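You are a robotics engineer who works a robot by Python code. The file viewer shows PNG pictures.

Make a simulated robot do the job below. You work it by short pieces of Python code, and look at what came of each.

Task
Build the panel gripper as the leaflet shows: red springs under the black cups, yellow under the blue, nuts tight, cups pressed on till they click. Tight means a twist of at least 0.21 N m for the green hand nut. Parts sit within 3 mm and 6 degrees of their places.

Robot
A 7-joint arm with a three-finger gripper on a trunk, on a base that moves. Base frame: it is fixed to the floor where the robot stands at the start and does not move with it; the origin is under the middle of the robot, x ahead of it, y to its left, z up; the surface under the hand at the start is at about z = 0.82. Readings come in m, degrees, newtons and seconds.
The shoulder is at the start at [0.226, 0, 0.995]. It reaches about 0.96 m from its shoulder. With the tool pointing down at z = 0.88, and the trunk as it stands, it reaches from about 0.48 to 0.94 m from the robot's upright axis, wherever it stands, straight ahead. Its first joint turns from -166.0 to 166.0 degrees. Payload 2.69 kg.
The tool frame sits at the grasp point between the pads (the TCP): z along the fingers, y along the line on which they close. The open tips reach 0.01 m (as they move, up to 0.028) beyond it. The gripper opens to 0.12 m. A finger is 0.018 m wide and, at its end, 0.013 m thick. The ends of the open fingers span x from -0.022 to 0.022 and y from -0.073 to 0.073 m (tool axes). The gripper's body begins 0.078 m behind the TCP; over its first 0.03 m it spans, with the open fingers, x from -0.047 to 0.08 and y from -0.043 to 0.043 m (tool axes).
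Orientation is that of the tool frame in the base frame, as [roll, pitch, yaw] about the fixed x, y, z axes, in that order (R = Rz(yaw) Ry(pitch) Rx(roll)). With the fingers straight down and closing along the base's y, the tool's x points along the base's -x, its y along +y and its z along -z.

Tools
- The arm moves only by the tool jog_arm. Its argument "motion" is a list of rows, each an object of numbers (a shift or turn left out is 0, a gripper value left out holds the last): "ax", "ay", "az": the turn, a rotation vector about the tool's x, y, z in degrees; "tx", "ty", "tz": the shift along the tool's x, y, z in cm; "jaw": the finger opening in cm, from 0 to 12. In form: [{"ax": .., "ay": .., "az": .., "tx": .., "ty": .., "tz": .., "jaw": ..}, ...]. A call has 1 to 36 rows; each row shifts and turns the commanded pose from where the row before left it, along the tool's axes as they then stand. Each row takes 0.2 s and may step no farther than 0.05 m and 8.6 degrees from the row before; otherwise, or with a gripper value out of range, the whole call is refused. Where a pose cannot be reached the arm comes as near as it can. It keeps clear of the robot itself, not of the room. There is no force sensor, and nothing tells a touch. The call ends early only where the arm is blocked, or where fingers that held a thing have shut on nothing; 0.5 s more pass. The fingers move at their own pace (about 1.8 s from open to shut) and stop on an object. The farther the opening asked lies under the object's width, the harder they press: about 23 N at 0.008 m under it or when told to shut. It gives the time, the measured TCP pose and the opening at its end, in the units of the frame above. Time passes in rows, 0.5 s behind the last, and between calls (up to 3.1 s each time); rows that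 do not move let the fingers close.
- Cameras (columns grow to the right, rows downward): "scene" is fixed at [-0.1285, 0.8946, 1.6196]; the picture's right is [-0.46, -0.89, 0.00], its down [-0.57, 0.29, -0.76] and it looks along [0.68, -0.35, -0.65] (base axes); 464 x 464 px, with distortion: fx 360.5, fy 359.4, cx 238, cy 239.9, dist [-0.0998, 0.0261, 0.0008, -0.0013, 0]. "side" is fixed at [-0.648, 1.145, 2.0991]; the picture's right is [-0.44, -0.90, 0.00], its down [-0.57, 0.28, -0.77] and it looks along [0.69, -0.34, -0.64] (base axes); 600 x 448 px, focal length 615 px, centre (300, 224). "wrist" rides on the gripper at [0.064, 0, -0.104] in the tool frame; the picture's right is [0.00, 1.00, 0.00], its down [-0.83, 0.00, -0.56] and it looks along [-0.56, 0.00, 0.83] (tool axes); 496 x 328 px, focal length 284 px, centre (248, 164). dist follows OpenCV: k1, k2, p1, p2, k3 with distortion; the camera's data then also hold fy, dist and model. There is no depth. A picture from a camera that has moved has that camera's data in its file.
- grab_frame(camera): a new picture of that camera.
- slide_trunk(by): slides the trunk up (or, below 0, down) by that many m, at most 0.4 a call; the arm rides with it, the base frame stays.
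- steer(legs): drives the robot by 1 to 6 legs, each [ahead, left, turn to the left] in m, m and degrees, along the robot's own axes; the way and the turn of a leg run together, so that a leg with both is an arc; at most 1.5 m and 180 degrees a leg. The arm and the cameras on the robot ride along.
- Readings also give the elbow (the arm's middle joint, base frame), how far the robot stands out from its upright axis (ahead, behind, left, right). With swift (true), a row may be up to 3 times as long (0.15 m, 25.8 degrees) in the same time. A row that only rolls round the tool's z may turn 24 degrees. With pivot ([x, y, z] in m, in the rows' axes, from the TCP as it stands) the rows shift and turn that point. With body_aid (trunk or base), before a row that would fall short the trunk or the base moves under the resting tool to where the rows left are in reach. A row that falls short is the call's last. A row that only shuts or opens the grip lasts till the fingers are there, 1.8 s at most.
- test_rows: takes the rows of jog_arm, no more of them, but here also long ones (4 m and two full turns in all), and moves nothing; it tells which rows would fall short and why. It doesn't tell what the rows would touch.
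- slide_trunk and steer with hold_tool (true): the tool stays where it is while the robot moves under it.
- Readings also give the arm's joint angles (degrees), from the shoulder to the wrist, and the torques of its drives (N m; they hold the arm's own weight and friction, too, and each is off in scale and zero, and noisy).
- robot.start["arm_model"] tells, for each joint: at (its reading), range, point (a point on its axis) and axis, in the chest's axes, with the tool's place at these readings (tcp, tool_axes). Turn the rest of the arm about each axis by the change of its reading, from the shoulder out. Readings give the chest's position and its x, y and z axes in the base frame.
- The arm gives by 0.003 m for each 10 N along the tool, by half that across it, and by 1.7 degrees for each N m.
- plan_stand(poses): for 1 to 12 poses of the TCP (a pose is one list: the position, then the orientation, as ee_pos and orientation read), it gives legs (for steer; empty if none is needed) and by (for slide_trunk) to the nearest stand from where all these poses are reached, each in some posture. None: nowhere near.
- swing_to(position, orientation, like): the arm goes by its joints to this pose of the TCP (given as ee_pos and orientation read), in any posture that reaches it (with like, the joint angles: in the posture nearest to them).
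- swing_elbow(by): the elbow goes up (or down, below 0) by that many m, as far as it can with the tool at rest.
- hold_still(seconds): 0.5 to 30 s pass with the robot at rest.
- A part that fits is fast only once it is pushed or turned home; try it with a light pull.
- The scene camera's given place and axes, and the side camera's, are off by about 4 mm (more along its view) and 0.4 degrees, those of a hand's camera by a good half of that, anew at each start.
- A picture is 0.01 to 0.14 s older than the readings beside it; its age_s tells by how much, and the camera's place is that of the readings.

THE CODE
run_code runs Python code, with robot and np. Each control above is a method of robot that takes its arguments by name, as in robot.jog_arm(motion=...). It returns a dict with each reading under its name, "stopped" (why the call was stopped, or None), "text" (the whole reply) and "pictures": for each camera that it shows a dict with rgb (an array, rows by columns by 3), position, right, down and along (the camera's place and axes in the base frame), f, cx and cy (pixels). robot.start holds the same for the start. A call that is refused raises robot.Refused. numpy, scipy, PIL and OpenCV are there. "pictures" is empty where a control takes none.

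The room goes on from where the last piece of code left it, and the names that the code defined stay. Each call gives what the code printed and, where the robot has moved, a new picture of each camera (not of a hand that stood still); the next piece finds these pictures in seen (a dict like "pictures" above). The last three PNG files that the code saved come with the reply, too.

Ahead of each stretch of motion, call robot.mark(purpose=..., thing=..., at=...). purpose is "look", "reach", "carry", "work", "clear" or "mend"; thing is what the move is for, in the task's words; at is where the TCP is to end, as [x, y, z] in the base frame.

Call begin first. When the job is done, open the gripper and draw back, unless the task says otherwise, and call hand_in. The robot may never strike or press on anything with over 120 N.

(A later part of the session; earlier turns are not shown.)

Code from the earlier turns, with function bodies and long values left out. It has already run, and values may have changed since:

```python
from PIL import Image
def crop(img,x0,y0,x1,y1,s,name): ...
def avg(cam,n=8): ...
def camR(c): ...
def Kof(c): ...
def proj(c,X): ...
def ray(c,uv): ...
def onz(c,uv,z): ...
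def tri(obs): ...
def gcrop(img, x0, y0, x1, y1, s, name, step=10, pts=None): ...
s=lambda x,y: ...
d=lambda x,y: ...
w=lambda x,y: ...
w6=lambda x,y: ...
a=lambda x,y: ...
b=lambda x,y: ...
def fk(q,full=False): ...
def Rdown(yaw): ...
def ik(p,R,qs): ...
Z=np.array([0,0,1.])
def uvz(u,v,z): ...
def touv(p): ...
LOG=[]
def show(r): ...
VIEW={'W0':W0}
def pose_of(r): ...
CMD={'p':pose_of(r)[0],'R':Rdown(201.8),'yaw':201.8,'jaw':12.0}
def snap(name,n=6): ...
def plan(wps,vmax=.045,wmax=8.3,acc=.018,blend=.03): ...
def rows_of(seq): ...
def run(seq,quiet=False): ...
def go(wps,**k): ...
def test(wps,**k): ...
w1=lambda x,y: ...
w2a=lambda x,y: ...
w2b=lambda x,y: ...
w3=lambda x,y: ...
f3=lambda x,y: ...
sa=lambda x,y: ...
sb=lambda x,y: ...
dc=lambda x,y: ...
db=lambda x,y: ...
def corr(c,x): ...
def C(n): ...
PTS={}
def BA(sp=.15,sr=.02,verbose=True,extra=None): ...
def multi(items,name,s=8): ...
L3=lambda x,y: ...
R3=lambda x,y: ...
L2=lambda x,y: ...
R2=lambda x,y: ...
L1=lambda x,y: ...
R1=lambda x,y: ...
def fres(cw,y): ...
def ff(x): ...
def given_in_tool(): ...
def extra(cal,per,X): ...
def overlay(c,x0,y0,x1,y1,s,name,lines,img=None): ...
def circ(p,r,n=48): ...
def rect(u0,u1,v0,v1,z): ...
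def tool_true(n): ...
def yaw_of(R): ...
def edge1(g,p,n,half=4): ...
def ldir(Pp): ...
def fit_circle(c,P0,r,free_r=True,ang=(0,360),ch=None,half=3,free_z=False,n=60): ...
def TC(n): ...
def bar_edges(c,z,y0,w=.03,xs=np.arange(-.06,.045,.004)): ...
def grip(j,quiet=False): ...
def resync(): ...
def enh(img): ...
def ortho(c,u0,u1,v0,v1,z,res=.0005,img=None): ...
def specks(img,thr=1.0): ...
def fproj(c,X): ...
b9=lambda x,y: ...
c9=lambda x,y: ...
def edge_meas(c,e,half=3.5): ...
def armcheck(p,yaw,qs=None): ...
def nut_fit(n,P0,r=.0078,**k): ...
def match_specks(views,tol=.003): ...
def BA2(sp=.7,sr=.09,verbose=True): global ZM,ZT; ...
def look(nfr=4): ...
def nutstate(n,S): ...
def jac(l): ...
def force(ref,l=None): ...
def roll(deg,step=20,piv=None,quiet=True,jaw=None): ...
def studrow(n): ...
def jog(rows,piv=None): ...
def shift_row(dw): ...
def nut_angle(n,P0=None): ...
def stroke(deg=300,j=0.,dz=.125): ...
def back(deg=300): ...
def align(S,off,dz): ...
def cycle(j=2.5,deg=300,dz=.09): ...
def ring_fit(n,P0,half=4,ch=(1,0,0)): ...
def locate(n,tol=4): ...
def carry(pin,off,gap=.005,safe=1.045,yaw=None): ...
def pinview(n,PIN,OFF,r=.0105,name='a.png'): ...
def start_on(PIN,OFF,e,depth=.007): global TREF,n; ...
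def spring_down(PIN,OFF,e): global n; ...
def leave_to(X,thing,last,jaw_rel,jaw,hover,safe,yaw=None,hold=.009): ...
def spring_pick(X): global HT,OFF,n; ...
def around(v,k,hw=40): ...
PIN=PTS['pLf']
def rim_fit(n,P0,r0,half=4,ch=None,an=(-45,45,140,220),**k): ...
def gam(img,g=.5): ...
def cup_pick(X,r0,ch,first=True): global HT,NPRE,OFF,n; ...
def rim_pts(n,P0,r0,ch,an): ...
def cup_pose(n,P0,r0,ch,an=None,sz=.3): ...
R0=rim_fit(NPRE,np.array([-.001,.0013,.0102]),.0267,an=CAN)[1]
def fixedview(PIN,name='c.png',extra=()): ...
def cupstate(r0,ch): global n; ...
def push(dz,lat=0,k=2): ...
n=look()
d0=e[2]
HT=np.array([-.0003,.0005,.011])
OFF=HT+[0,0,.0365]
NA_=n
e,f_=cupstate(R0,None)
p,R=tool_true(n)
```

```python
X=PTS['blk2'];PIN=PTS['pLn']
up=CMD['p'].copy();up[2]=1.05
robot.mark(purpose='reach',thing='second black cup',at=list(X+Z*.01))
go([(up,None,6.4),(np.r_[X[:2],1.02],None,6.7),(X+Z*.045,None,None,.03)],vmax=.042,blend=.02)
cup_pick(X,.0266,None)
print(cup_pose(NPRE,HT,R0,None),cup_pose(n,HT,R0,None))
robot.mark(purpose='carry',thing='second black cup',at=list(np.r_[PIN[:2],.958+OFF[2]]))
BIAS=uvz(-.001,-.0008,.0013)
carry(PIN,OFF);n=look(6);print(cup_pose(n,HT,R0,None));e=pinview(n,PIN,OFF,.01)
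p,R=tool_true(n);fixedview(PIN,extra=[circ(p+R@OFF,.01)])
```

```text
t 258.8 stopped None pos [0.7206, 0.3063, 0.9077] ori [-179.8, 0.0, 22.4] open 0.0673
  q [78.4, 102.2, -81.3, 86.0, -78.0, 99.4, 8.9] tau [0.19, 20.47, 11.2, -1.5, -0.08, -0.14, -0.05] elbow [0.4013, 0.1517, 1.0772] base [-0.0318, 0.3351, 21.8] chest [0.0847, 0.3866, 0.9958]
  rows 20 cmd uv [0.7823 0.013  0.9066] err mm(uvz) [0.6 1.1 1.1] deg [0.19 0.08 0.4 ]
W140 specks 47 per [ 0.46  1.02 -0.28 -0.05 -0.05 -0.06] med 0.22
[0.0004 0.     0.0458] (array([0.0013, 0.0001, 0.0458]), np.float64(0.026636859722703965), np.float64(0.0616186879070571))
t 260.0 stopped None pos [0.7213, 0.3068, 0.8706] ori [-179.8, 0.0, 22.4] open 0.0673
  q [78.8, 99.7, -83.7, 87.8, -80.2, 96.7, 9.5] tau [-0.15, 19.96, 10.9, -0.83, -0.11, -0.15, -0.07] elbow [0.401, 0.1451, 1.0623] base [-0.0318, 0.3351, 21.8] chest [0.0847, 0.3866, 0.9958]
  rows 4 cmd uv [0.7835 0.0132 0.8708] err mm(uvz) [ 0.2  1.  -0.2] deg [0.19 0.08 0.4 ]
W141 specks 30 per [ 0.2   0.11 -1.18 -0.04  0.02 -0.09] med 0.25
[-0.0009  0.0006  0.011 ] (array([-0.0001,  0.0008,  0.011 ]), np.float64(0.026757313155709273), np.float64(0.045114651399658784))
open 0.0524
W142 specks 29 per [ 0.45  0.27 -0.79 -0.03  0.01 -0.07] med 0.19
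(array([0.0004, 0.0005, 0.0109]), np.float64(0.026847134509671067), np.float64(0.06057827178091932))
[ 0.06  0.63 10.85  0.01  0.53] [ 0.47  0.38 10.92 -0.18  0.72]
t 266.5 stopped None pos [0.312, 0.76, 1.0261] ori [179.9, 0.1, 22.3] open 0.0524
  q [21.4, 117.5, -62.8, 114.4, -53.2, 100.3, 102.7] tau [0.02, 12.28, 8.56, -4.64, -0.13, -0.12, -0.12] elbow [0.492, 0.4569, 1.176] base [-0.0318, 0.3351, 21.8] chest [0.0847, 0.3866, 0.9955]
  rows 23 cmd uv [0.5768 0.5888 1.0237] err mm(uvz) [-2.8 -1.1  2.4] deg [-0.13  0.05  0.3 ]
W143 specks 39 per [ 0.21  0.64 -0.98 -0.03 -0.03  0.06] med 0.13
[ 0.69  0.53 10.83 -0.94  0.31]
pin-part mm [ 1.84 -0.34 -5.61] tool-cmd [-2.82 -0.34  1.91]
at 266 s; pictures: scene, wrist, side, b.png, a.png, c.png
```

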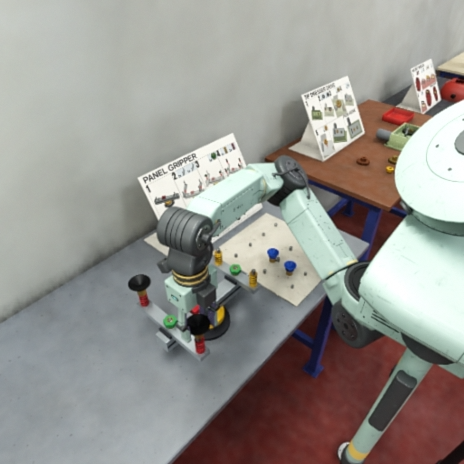

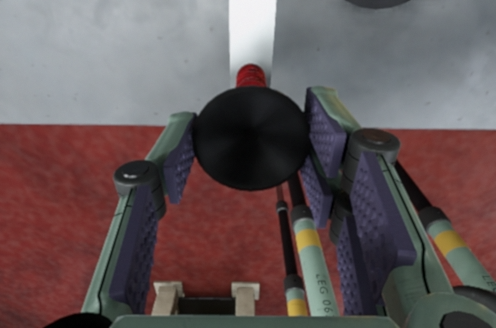

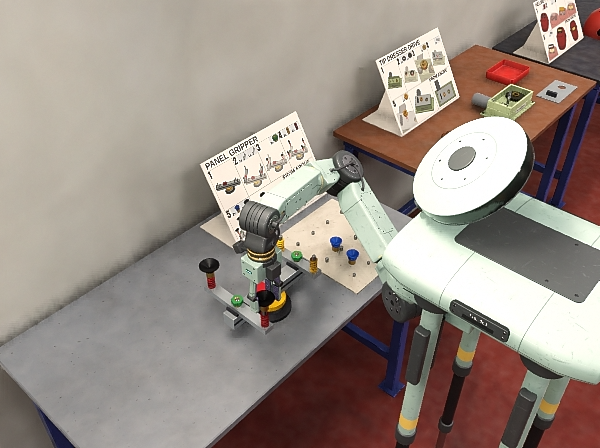

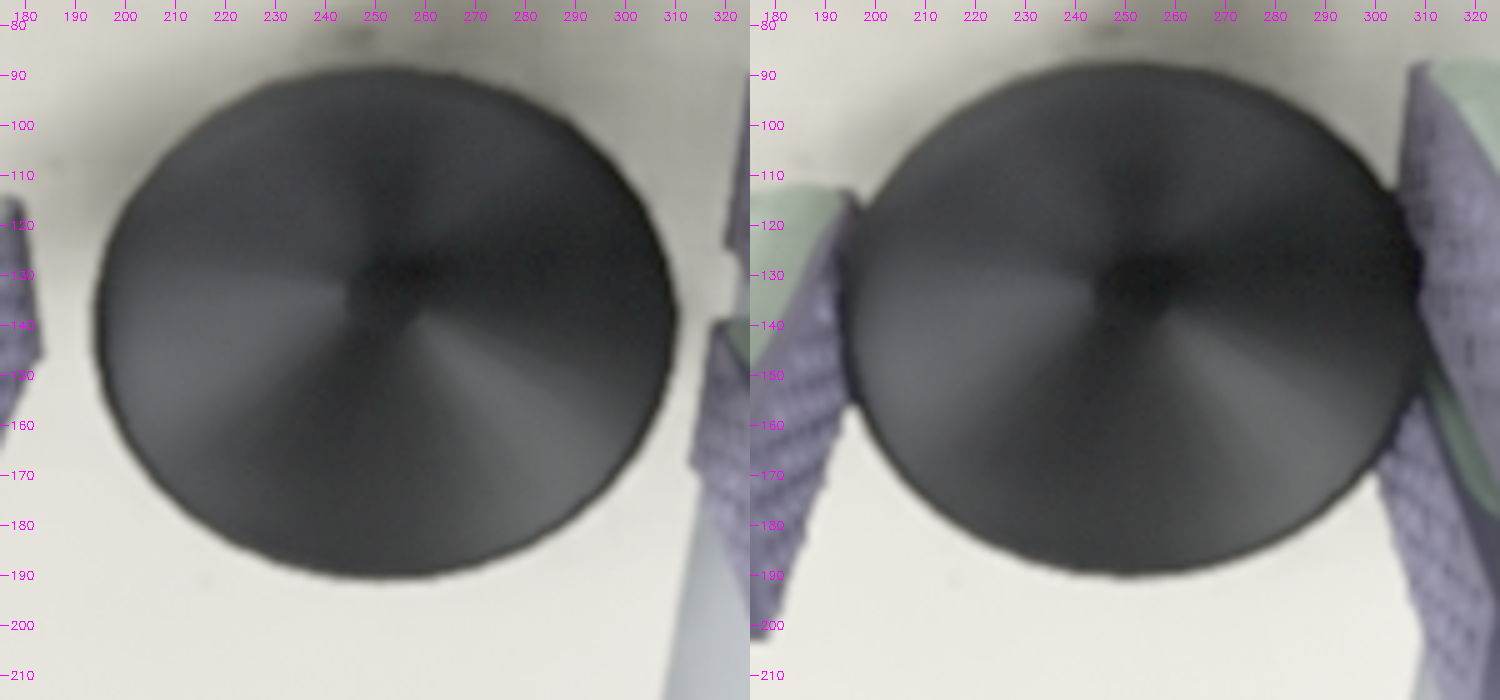

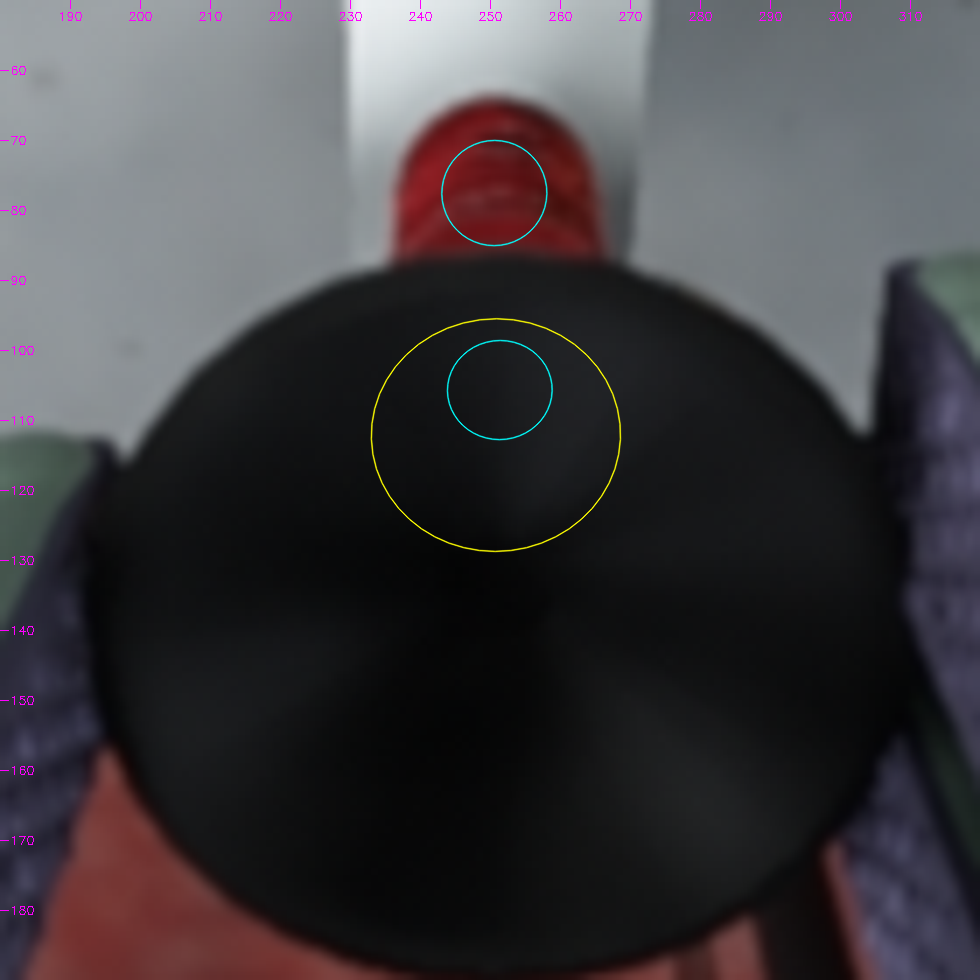

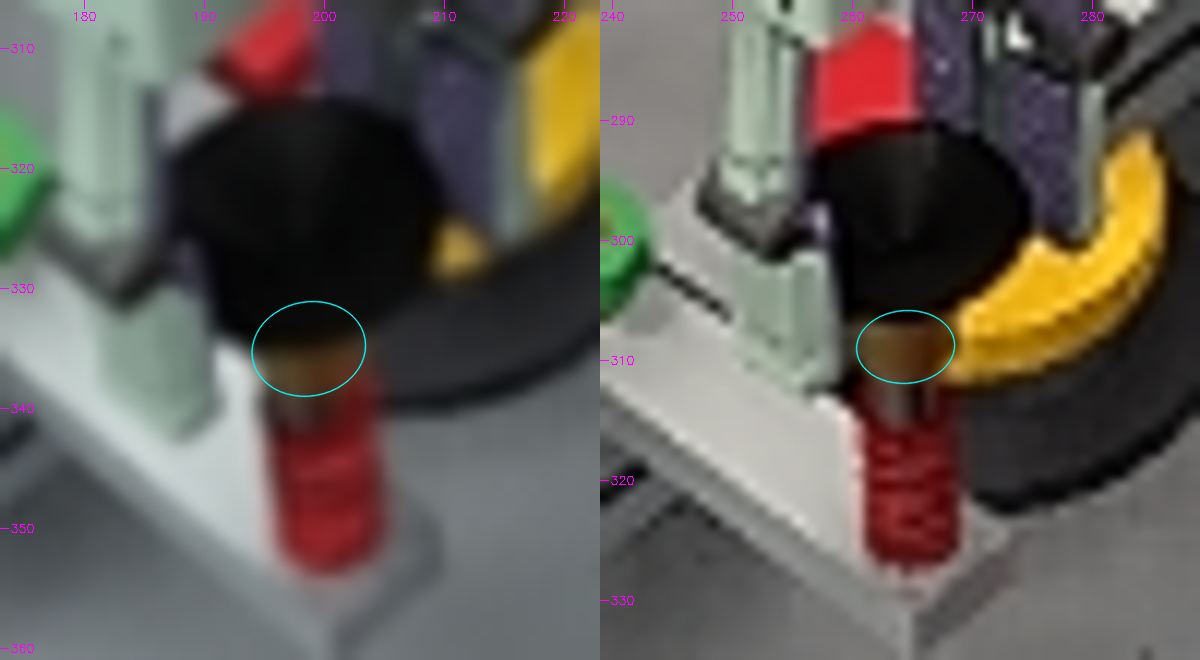

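```python
TREF=np.array(LOG[-1]['joint torques'])
push(.002,e*[1,1,0],k=2);e,f_=cupstate(R0,None)
push(-e[2]+.006,e*[.6,.6,0],k=4);e,f_=cupstate(R0,None)
assert f_[2]<4
robot.mark(purpose='work',thing='second black cup',at=list(np.r_[PIN[:2],.958+OFF[2]]))
push(.004,e*[.4,.4,0]);e,f_=cupstate(R0,None)
for i in range(10):
    push(.0015);e,f_=cupstate(R0,None)
    if f_[2]>14: break
```

```text
W144 cmdz 1.0217 depth [-0.75 -0.05 -3.43] give 1.73 F [ 0.2 -0.2 -0.2] rim in tool [0.12 0.01] r 27.06 rim z by ray 1.0110 open 0.0524
W145 cmdz 1.0122 depth [-0.37  0.08  6.9 ] give 0.83 F [-1.   1.8 -0.3] rim in tool [0.05 0.08] r 27.09 rim z by ray 1.0013 open 0.0524
W146 cmdz 1.0082 depth [-0.36  0.06  9.49] give 2.24 F [-0.2  1.  -0.5] rim in tool [-0.02  0.07] r 27.17 rim z by ray 0.9988 open 0.0524
W147 cmdz 1.0067 depth [-0.43  0.18 10.98] give 2.25 F [-0.3  1.1 -0.7] rim in tool [-0.02  0.05] r 27.18 rim z by ray 0.9972 open 0.0524
W148 cmdz 1.0052 depth [-0.21  0.43 13.15] give 1.58 F [ 0.   0.3 -0.4] rim in tool [-0.01  0.07] r 27.19 rim z by ray 0.9956 open 0.0524
W149 cmdz 1.0037 depth [-0.2   0.38 13.59] give 2.65 F [0.8 0.5 0.8] rim in tool [-0.02  0.05] r 27.16 rim z by ray 0.9953 open 0.0524
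W150 cmdz 1.0022 depth [-0.33  0.14 13.7 ] give 4.03 F [ 0.7 -0.   8.3] rim in tool [-0.03  0.04] r 27.16 rim z by ray 0.9950 open 0.0524
W151 cmdz 1.0007 depth [-0.31  0.14 13.76] give 5.47 F [-0.2  1.5 10.6] rim in tool [0.01 0.08] r 27.11 rim z by ray 0.9949 open 0.0524
W152 cmdz 0.9992 depth [-0.17  0.34 13.68] give 7.05 F [-0.8  1.9 13.2] rim in tool [0.   0.09] r 27.11 rim z by ray 0.9953 open 0.0524
W153 cmdz 0.9977 depth [-0.07  0.35 13.76] give 8.47 F [-0.4  1.4 18. ] rim in tool [0.02 0.11] r 27.10 rim z by ray 0.9954 open 0.0524
at 273 s; pictures: scene, wrist, side
```

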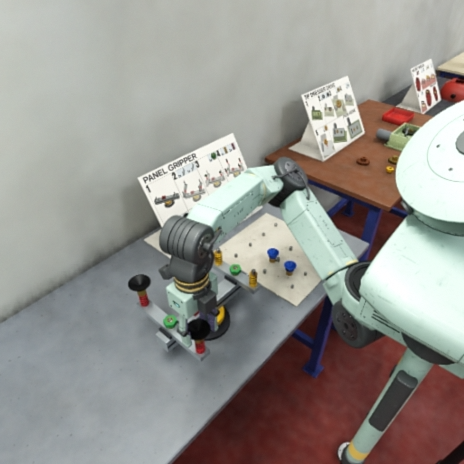

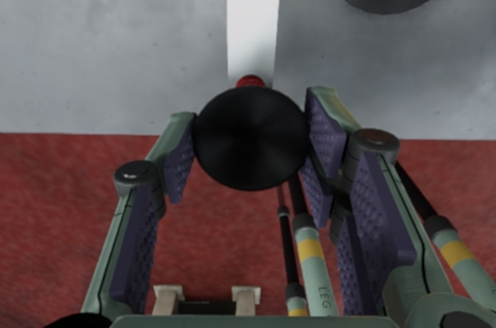

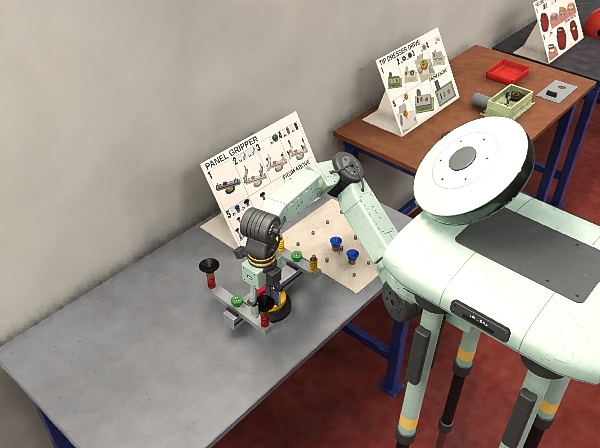

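```python
push(-.0068,k=4);e,f_=cupstate(R0,None)
for i in range(7):
    push(-.0006,k=1);e,f_=cupstate(R0,None)
    if e[2]<.0125 or f_[2]<-6: break
```

```text
W154 cmdz 1.0045 depth [-0.27  0.27 13.93] give 1.50 F [ 0.9  0.5 -0.3] rim in tool [-0.07  0.05] r 27.12 rim z by ray 0.9948 open 0.0524
W155 cmdz 1.0051 depth [-0.55  0.06 13.76] give 1.07 F [-0.7  0.4 -1.2] rim in tool [-0.11  0.07] r 27.17 rim z by ray 0.9943 open 0.0524
W156 cmdz 1.0057 depth [-0.64  0.06 13.81] give 0.43 F [-0.6  0.6 -1.5] rim in tool [-0.09  0.11] r 27.18 rim z by ray 0.9942 open 0.0524
W157 cmdz 1.0063 depth [-0.39  0.05 13.37] give 0.26 F [ 0.2  0.6 -2.6] rim in tool [-0.1  0.1] r 27.16 rim z by ray 0.9952 open 0.0524
W158 cmdz 1.0069 depth [-0.42  0.05 12.88] give 0.15 F [-0.1  0.5 -1.3] rim in tool [-0.09  0.07] r 27.16 rim z by ray 0.9956 open 0.0524
W159 cmdz 1.0075 depth [-0.66  0.04 12.53] give -0.10 F [ 0.2  0.7 -3.1] rim in tool [-0.09  0.08] r 27.17 rim z by ray 0.9954 open 0.0524
W160 cmdz 1.0081 depth [-0.66 -0.04 11.92] give -0.09 F [ 0.2  0.2 -1.4] rim in tool [-0.07  0.06] r 27.18 rim z by ray 0.9960 open 0.0524
at 276 s; pictures: scene, wrist, side
```

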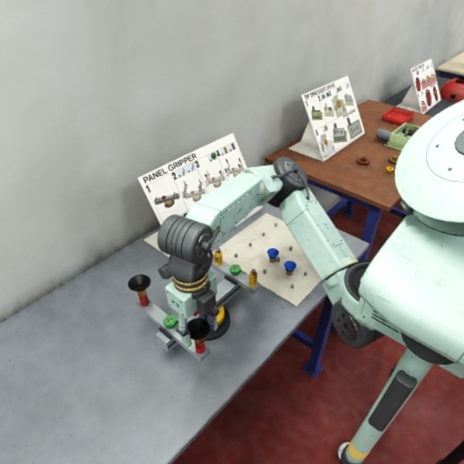

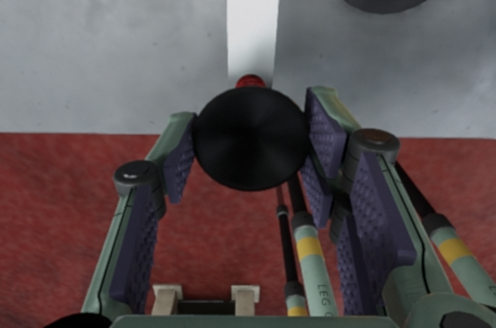

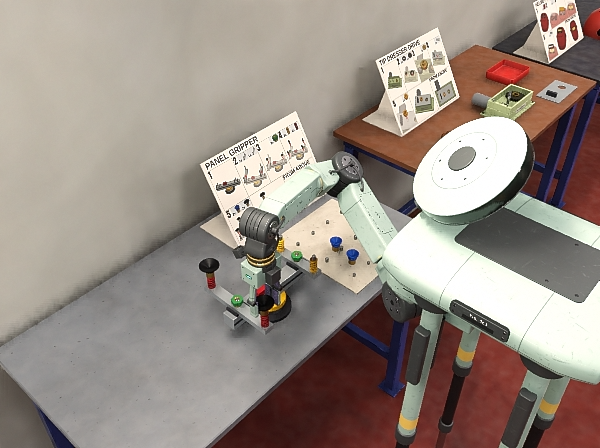

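```python
def barrect(a_,b_,z):
    a_,b_=PTS[a_],PTS[b_];d_=(b_-a_)/np.linalg.norm(b_-a_);s_=np.cross(Z,d_);Pp=np.array([a_-.016*d_-.015*s_,b_+.016*d_-.015*s_,b_+.016*d_+.015*s_,a_-.016*d_+.015*s_,a_-.016*d_-.015*s_]);Pp[:,2]=z;return Pp
ims=[]
for v,k,br in(('W81','pSn',('pSn','pSf')),('W80','pSn',('pSn','pSf')),('W124','pLn',('pLn','pLf'))):
    c=C(v);Pn=PTS[k];u_=proj(c,Pn-Z*.03).round().astype(int);y0=min(u_[1]-45,328-90)
    overlay(c,u_[0]-25,y0,u_[0]+25,y0+90,10,'/tmp/u.bmp',[circ(np.r_[Pn[:2],.9187],.0105),circ(np.r_[Pn[:2],.9587],.0105),circ(Pn,.0043),barrect(*br,.9187)]);ims.append(np.array(Image.open('/tmp/u.bmp')))
Image.fromarray(np.hstack(ims)).save('a.png')
im=VIEW['W14']['rgb'][20:190,0:120][::-1,::-1];Image.fromarray(np.ascontiguousarray(im)).resize((840,1190),Image.BICUBIC).save('b.png')
im=VIEW['W20']['rgb'][130:320,150:496][::-1,::-1];Image.fromarray(np.ascontiguousarray(im)).resize((346*4,190*4),Image.BICUBIC).save('c.png')
```

```text
at 276 s; pictures: a.png, b.png, c.png
```

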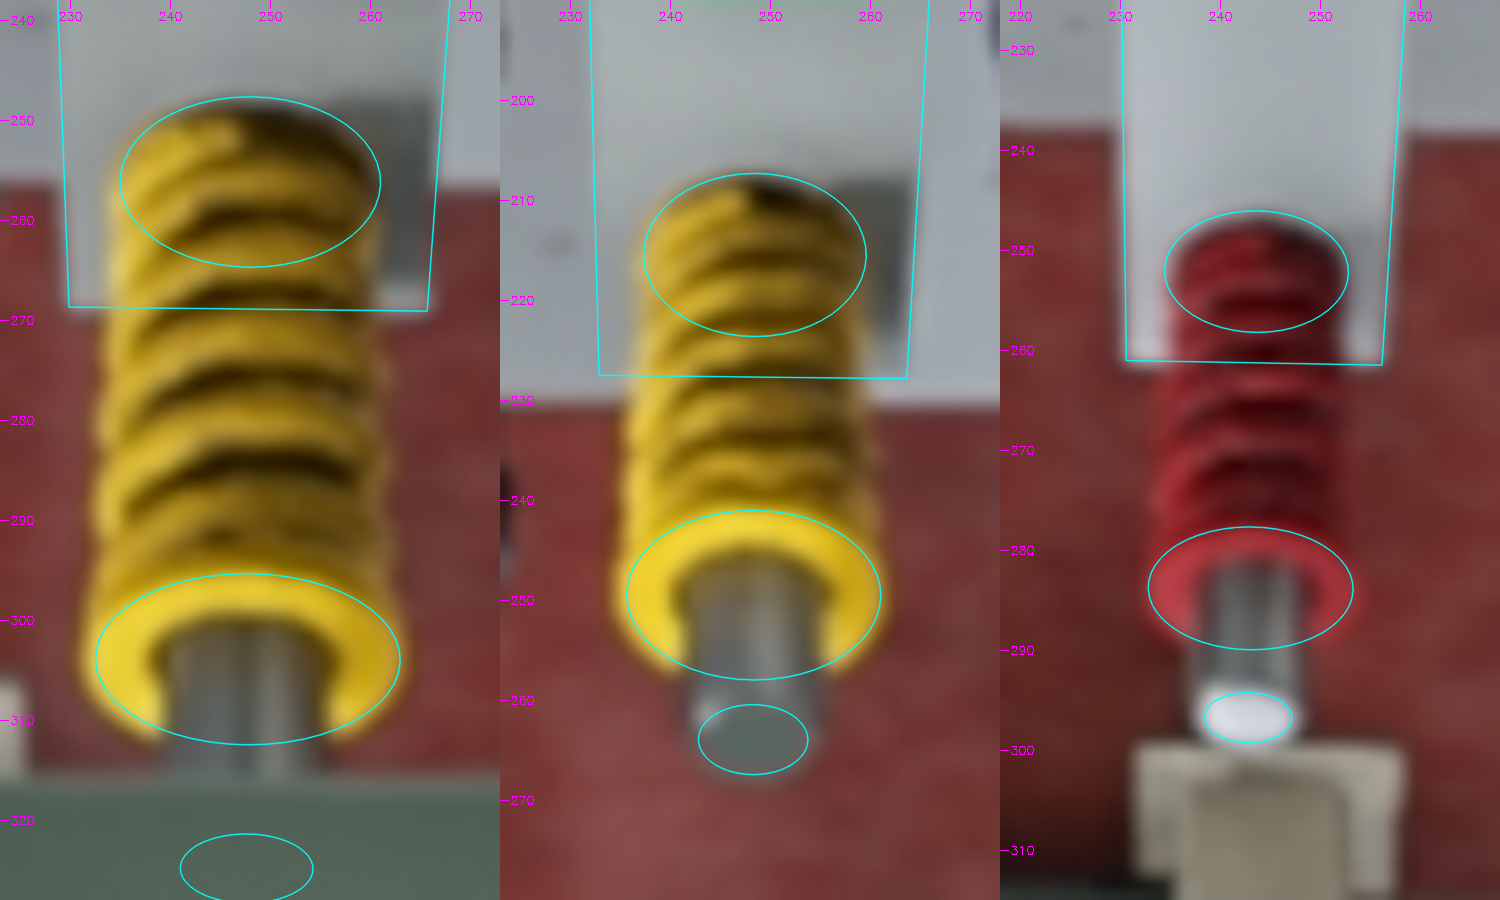

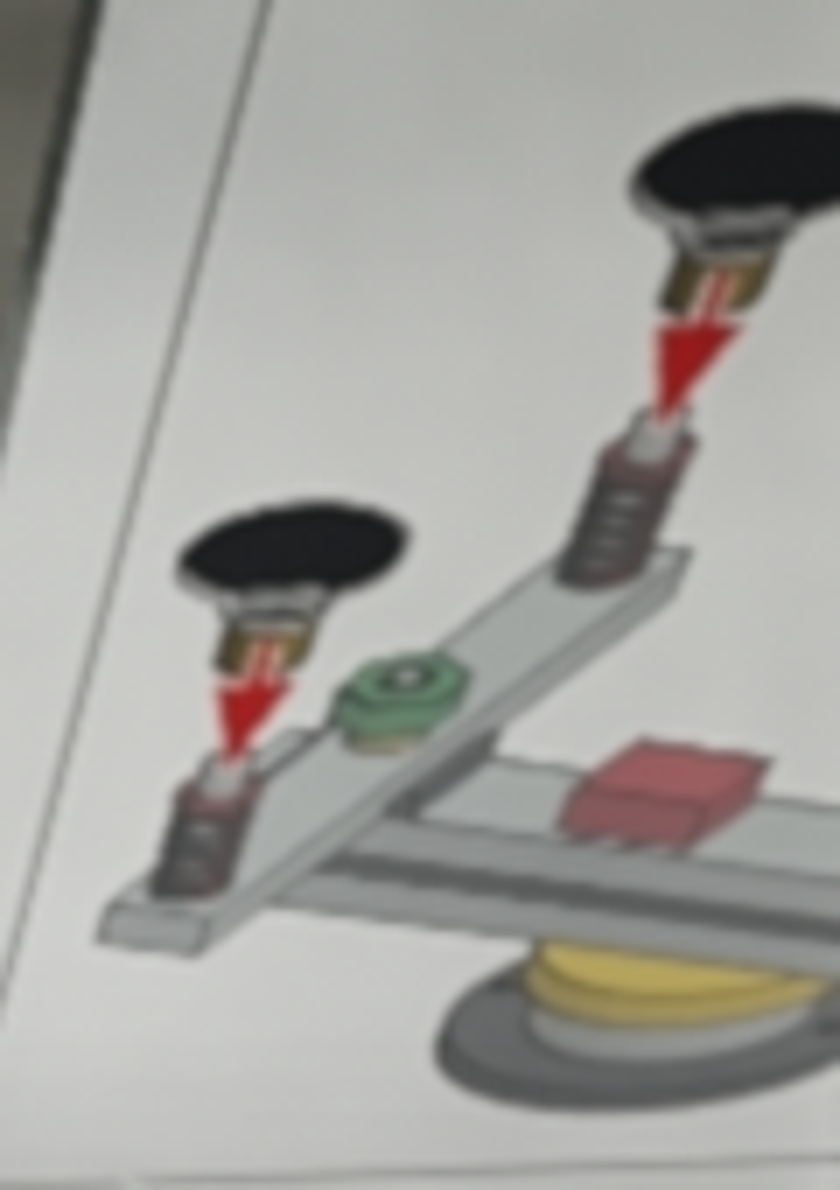

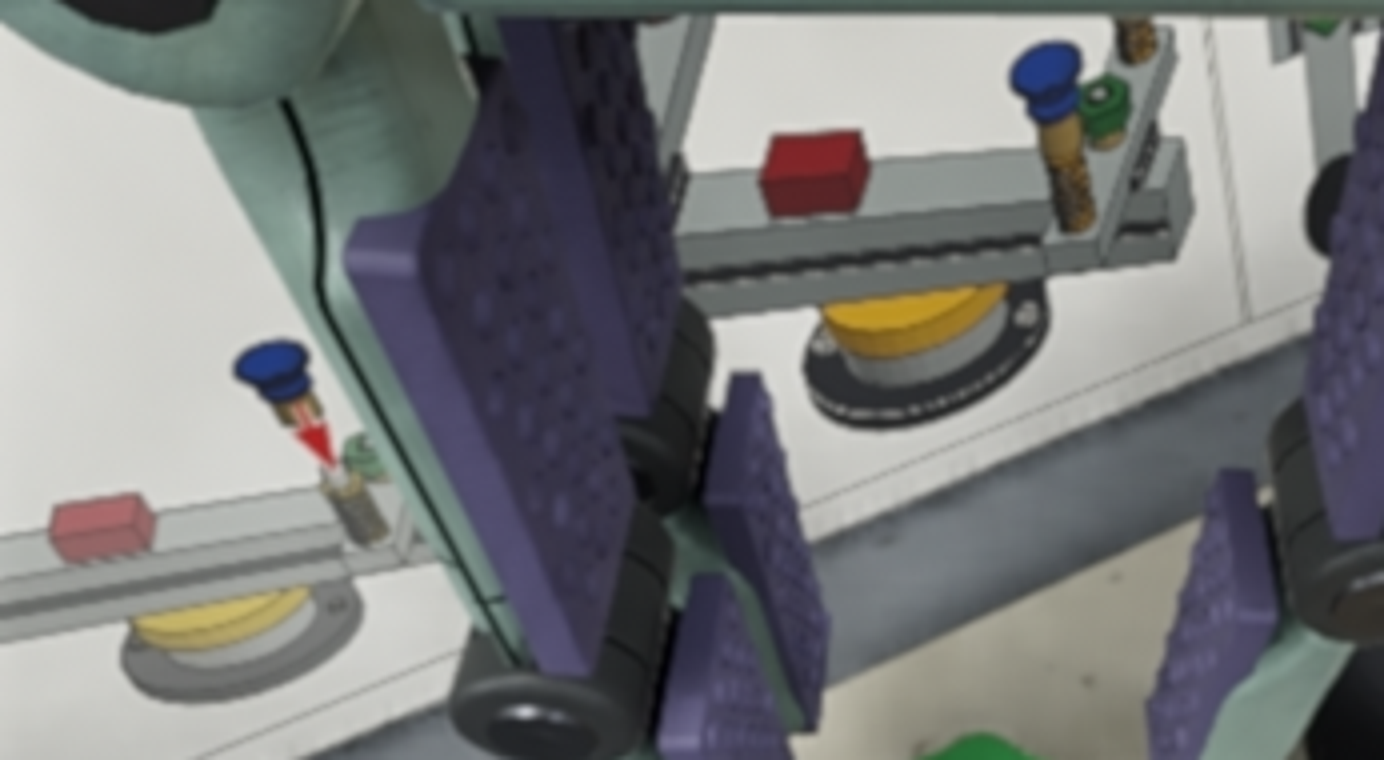

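```python
push(.0035,k=2)
X=PTS['blu2'];PIN=PTS['pSn'];BCH=(1,1,-1.5)
leave_to(X,'blue cup','second black cup',6.4,5.0,.045,1.05,hold=.01)
CAN=(-50,50,135,225)
cup_pick(X,.0186,BCH)
RB=rim_fit(NPRE,HT,.0186,ch=BCH,an=CAN)[1];print(RB,cup_pose(NPRE,HT,RB,BCH),cup_pose(n,HT,RB,BCH))
robot.mark(purpose='carry',thing='blue cup',at=list(np.r_[PIN[:2],.958+OFF[2]]))
BIAS=uvz(-.0015,-.0005,.0014)
carry(PIN,OFF);n=look(6);print(cup_pose(n,HT,RB,BCH));e=pinview(n,PIN,OFF,.01)
p,R=tool_true(n);fixedview(PIN,extra=[circ(p+R@OFF,.01)])
```

```text
t 281.5 stopped None pos [0.4984, 0.3941, 0.9082] ori [179.8, 0.1, 22.4] open 0.05
  q [97.2, 103.6, -68.5, 132.6, -65.4, 96.0, 38.7] tau [-0.01, 12.55, 8.92, -3.04, -0.13, -0.14, -0.16] elbow [0.2988, 0.0975, 1.0923] base [-0.0318, 0.3351, 21.8] chest [0.0859, 0.389, 0.9951]
  rows 17 cmd uv [0.6094 0.1793 0.9065] err mm(uvz) [ 0.4 -0.6  1.7] deg [-0.22  0.02  0.4 ]
W161 specks 30 per [ 0.28 -0.61  0.2   0.02  0.06 -0.  ] med 0.16
[ 0.0008 -0.0011  0.0463] (array([ 0.0009, -0.0012,  0.0463]), np.float64(0.01873314666706653), np.float64(0.05154028717446399))
t 282.7 stopped None pos [0.4997, 0.3964, 0.871] ori [179.8, 0.0, 22.4] open 0.05
  q [96.8, 101.6, -73.8, 135.1, -70.4, 93.0, 39.9] tau [0.26, 13.17, 9.11, -2.98, -0.15, 0.02, -0.14] elbow [0.3004, 0.0953, 1.0749] base [-0.0318, 0.3351, 21.8] chest [0.0859, 0.3891, 0.9951]
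  rows 4 cmd uv [0.6102 0.1807 0.8703] err mm(uvz) [ 1.6 -0.4  0.7] deg [-0.19 -0.08  0.4 ]
W162 specks 21 per [-0.4  -0.71  0.61  0.02 -0.01 -0.02] med 0.17
[-0.001   0.0013  0.0095] (array([-0.001 ,  0.0011,  0.0095]), np.float64(0.018813797433989414), np.float64(0.049238494699878343))
open 0.0361
W163 specks 26 per [ 0.12  0.42  0.35 -0.01 -0.04  0.09] med 0.19
(array([ 0.0003, -0.    ,  0.0096]), np.float64(0.019050936674705688), np.float64(0.059743503653907765))
0.01915164686440596 [-1.63  1.09 11.48 -2.67  0.07] [-0.92 -0.03 12.22 -3.01  0.04]
t 286.2 stopped None pos [0.4333, 0.5617, 1.0207] ori [179.8, 0.0, 22.4] open 0.0361
  q [68.4, 114.5, -53.5, 125.9, -48.2, 101.4, 69.5] tau [0.07, 11.24, 7.9, -5.33, -0.05, -0.11, -0.08] elbow [0.4196, 0.2128, 1.1654] base [-0.0318, 0.3351, 21.8] chest [0.0859, 0.3869, 0.9957]
  rows 12 cmd uv [0.6137 0.3569 1.0222] err mm(uvz) [-1.6  1.6 -1.5] deg [-0.19 -0.08  0.4 ]
W164 specks 40 per [ 0.07 -0.04 -0.54  0.03 -0.03 -0.01] med 0.13
[-0.67 -0.01 11.55 -3.22 -0.27]
pin-part mm [ 0.69 -1.37 -3.14] tool-cmd [-2.15  1.   -0.46]
at 286 s; pictures: scene, wrist, side, b.png, a.png, c.png
```

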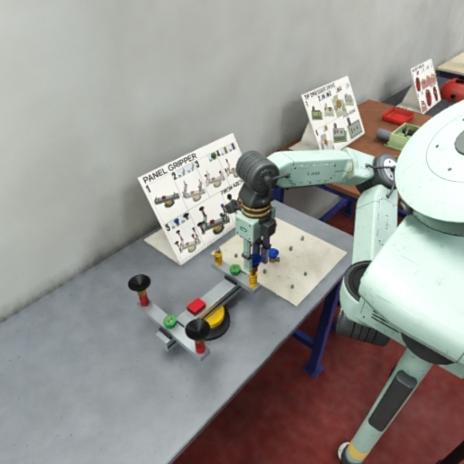

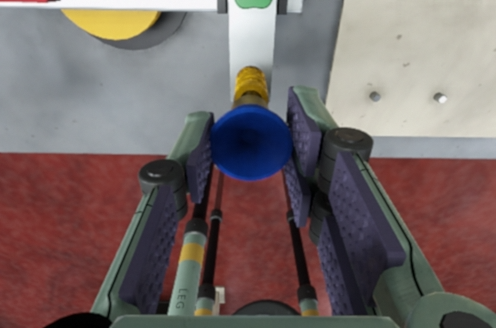

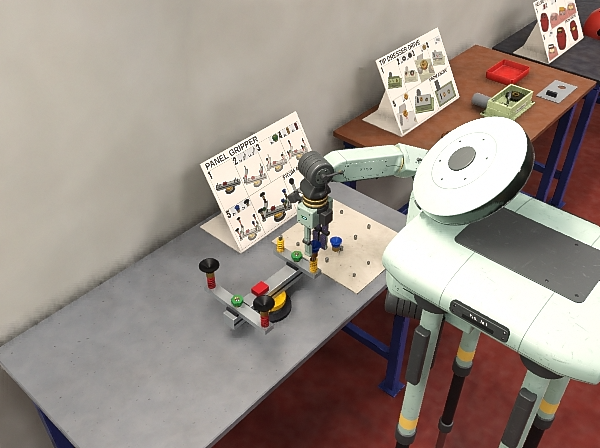

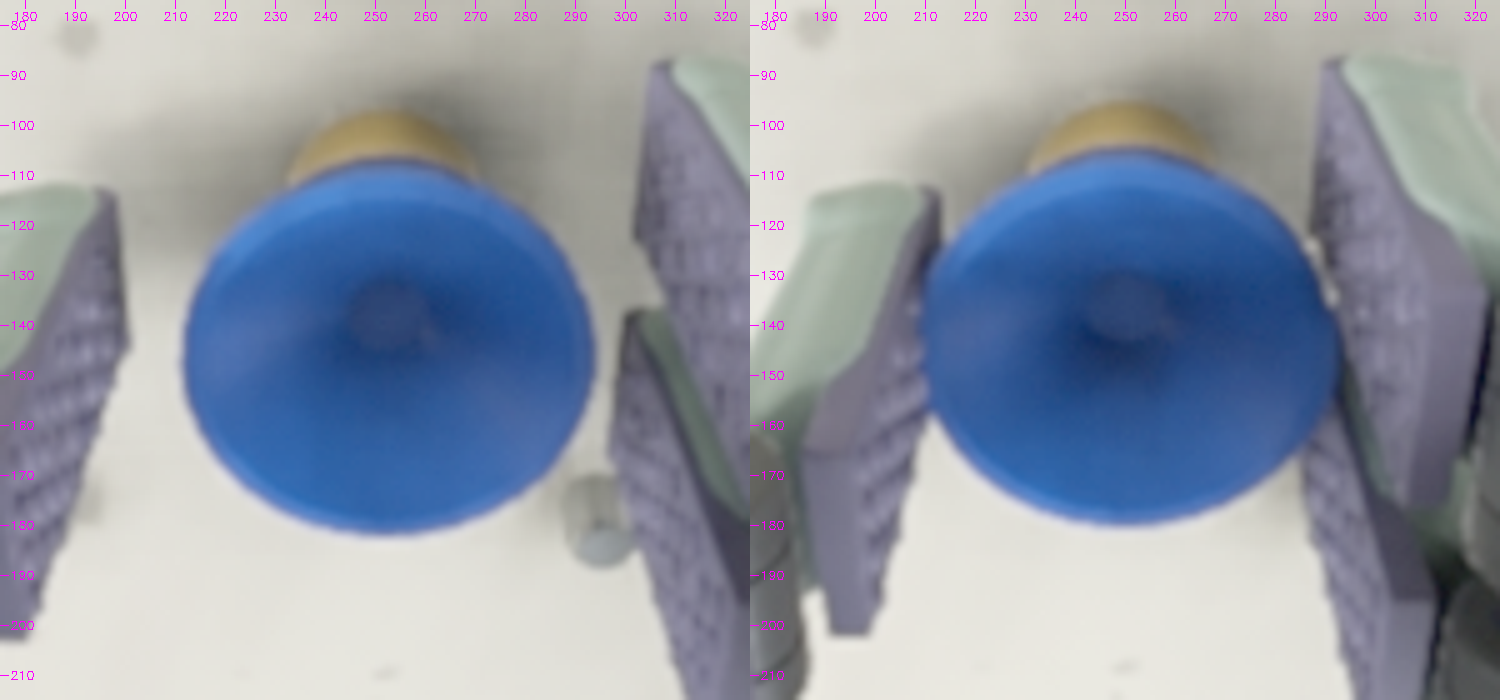

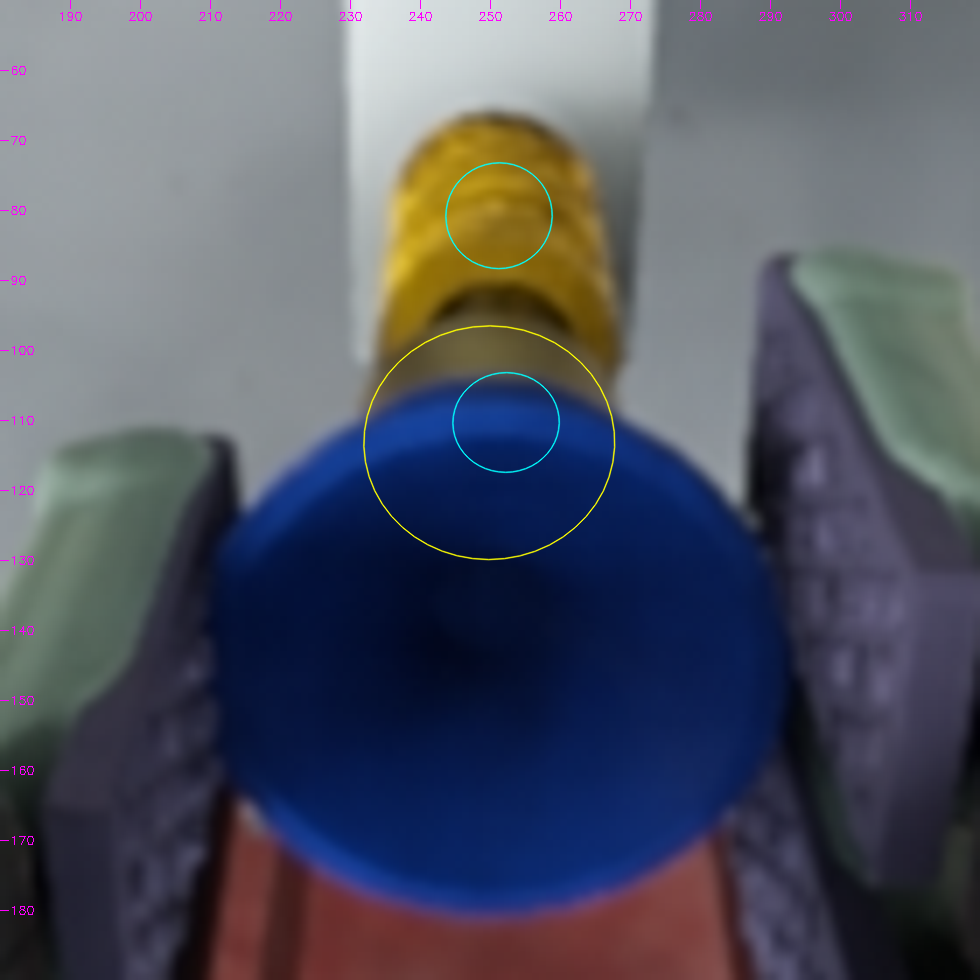

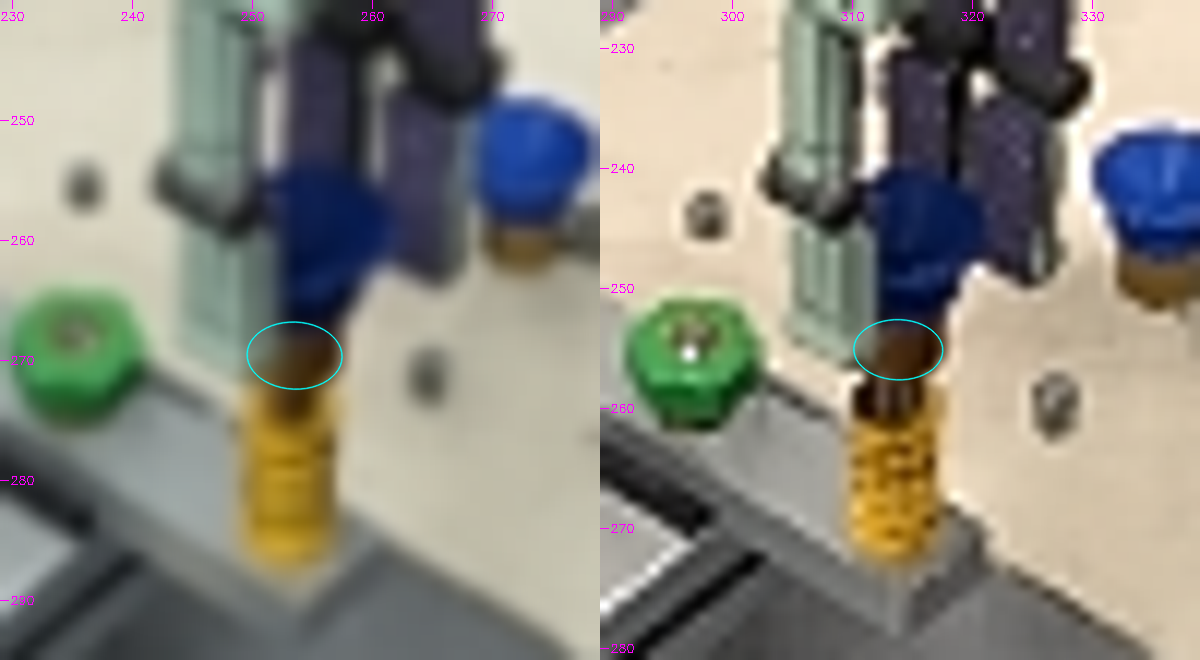

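```python
TREF=np.array(LOG[-1]['joint torques']);OFF[0]=.0001
push(.0005,e*[.8,.8,0],k=2);e,f_=cupstate(RB,BCH)
push(-e[2]+.006,e*[.6,.6,0],k=4);e,f_=cupstate(RB,BCH);N1=n
assert f_[2]<4
robot.mark(purpose='work',thing='blue cup',at=list(np.r_[PIN[:2],.958+OFF[2]]))
push(.004,e*[.4,.4,0]);e,f_=cupstate(RB,BCH);N2=n
for i in range(10):
    push(.0015);e,f_=cupstate(RB,BCH)
    if f_[2]>4: break
multi([(gam(VIEW[k]['rgb'],.7),225,60,275,120) for k in(N1,N2,n)],'b.png',10)
```

```text
W165 cmdz 1.0217 depth [-0.36  0.28 -3.4 ] give 0.30 F [-0.1  0.4 -0.4] rim in tool [-0.16 -0.08] r 19.20 rim z by ray 1.0117 open 0.0361
W166 cmdz 1.0123 depth [-0.35  0.26  4.72] give 1.58 F [-2.2  1.7  2.7] rim in tool [-0.17 -0.11] r 19.21 rim z by ray 1.0034 open 0.0361
W167 cmdz 1.0083 depth [-0.2   0.21  8.9 ] give 1.40 F [-0.5  0.3  0.9] rim in tool [-0.16 -0.1 ] r 19.22 rim z by ray 0.9997 open 0.0361
W168 cmdz 1.0068 depth [-0.35  0.25 10.76] give 1.04 F [-0.3  0.1  1.2] rim in tool [-0.16 -0.06] r 19.22 rim z by ray 0.9975 open 0.0361
W169 cmdz 1.0053 depth [-0.01  0.51 12.06] give 1.24 F [0.8 1.9 0.3] rim in tool [-0.17 -0.07] r 19.21 rim z by ray 0.9970 open 0.0361
W170 cmdz 1.0038 depth [ 0.05  0.14 13.23] give 1.57 F [-1.9  2.8  5.4] rim in tool [-0.16 -0.06] r 19.22 rim z by ray 0.9958 open 0.0361
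at 291 s; pictures: scene, wrist, side, b.png
```

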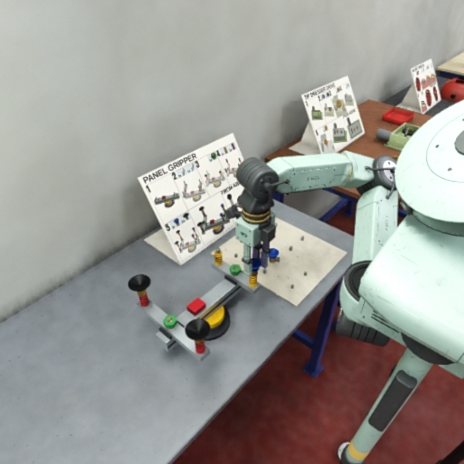

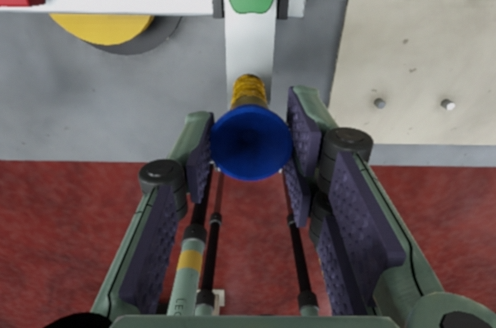

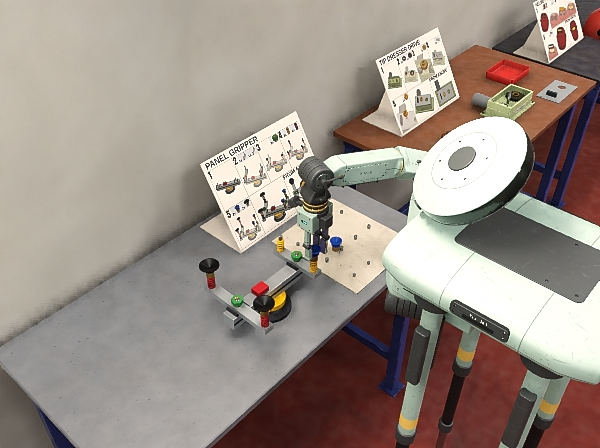

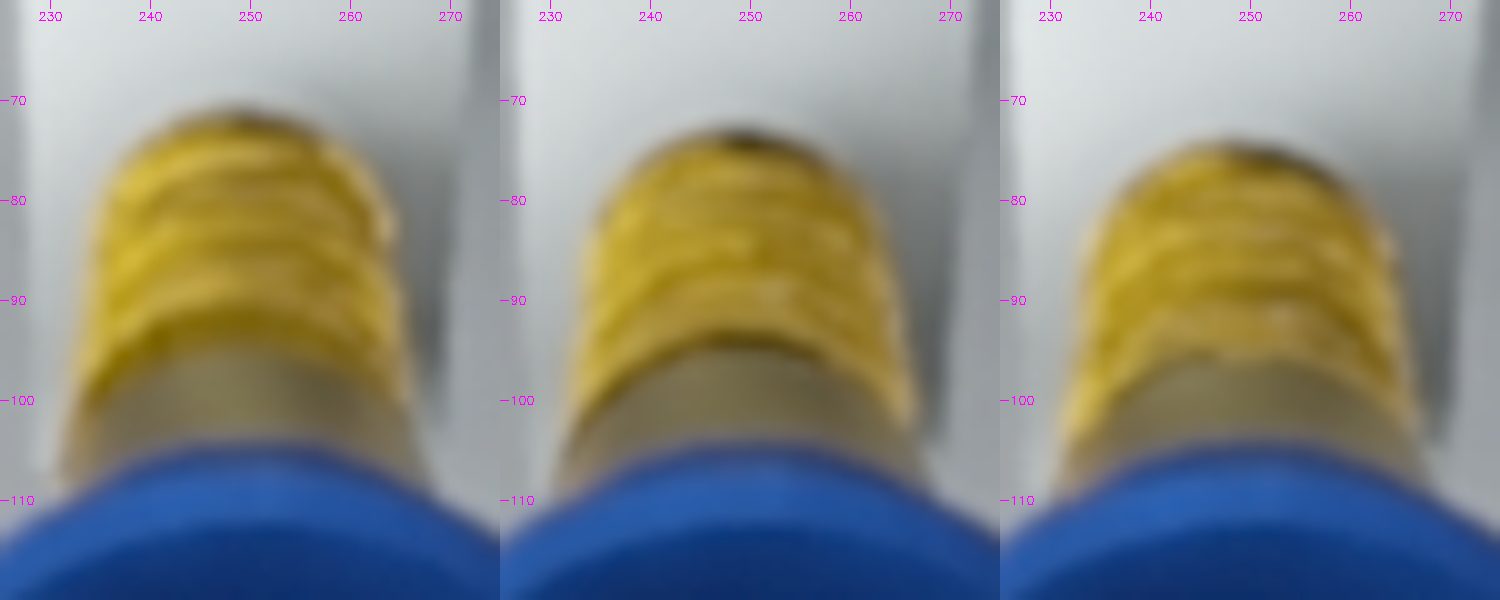

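```python
push(.002,uvz(-.0002,.0003,0));e,f_=cupstate(RB,BCH)
if f_[2]<8: push(.001);e,f_=cupstate(RB,BCH)
d0=e[2]
push(CMD['p'][2]-1.0042,k=3);e,f_=cupstate(RB,BCH)
for i in range(5):
    push(-.0008,k=1);e,f_=cupstate(RB,BCH)
    if e[2]<d0-.0012 or f_[2]<-5: break
```

```text
W171 cmdz 1.0018 depth [ 0.02  0.   13.32] give 3.48 F [-0.4  1.2  5.4] rim in tool [-0.15 -0.09] r 19.23 rim z by ray 0.9957 open 0.0361
W172 cmdz 1.0008 depth [-0.05  0.27 13.33] give 4.46 F [0.  0.6 7.8] rim in tool [-0.18 -0.05] r 19.22 rim z by ray 0.9957 open 0.0361
W173 cmdz 1.0042 depth [-0.05  0.19 13.37] give 1.05 F [0.6 0.9 1.8] rim in tool [-0.17 -0.05] r 19.23 rim z by ray 0.9956 open 0.0361
W174 cmdz 1.0050 depth [-0.05  0.2  13.4 ] give 0.23 F [ 0.6  0.7 -0.5] rim in tool [-0.17 -0.04] r 19.22 rim z by ray 0.9955 open 0.0361
W175 cmdz 1.0058 depth [ 0.26  0.2  12.95] give -0.12 F [ 0.3  0.3 -0.7] rim in tool [-0.17 -0.1 ] r 19.22 rim z by ray 0.9965 open 0.0361
W176 cmdz 1.0066 depth [ 0.12  0.21 12.06] give -0.03 F [ 0.3  0.5 -1. ] rim in tool [-0.18 -0.09] r 19.22 rim z by ray 0.9971 open 0.0361
at 294 s; pictures: scene, wrist, side
```

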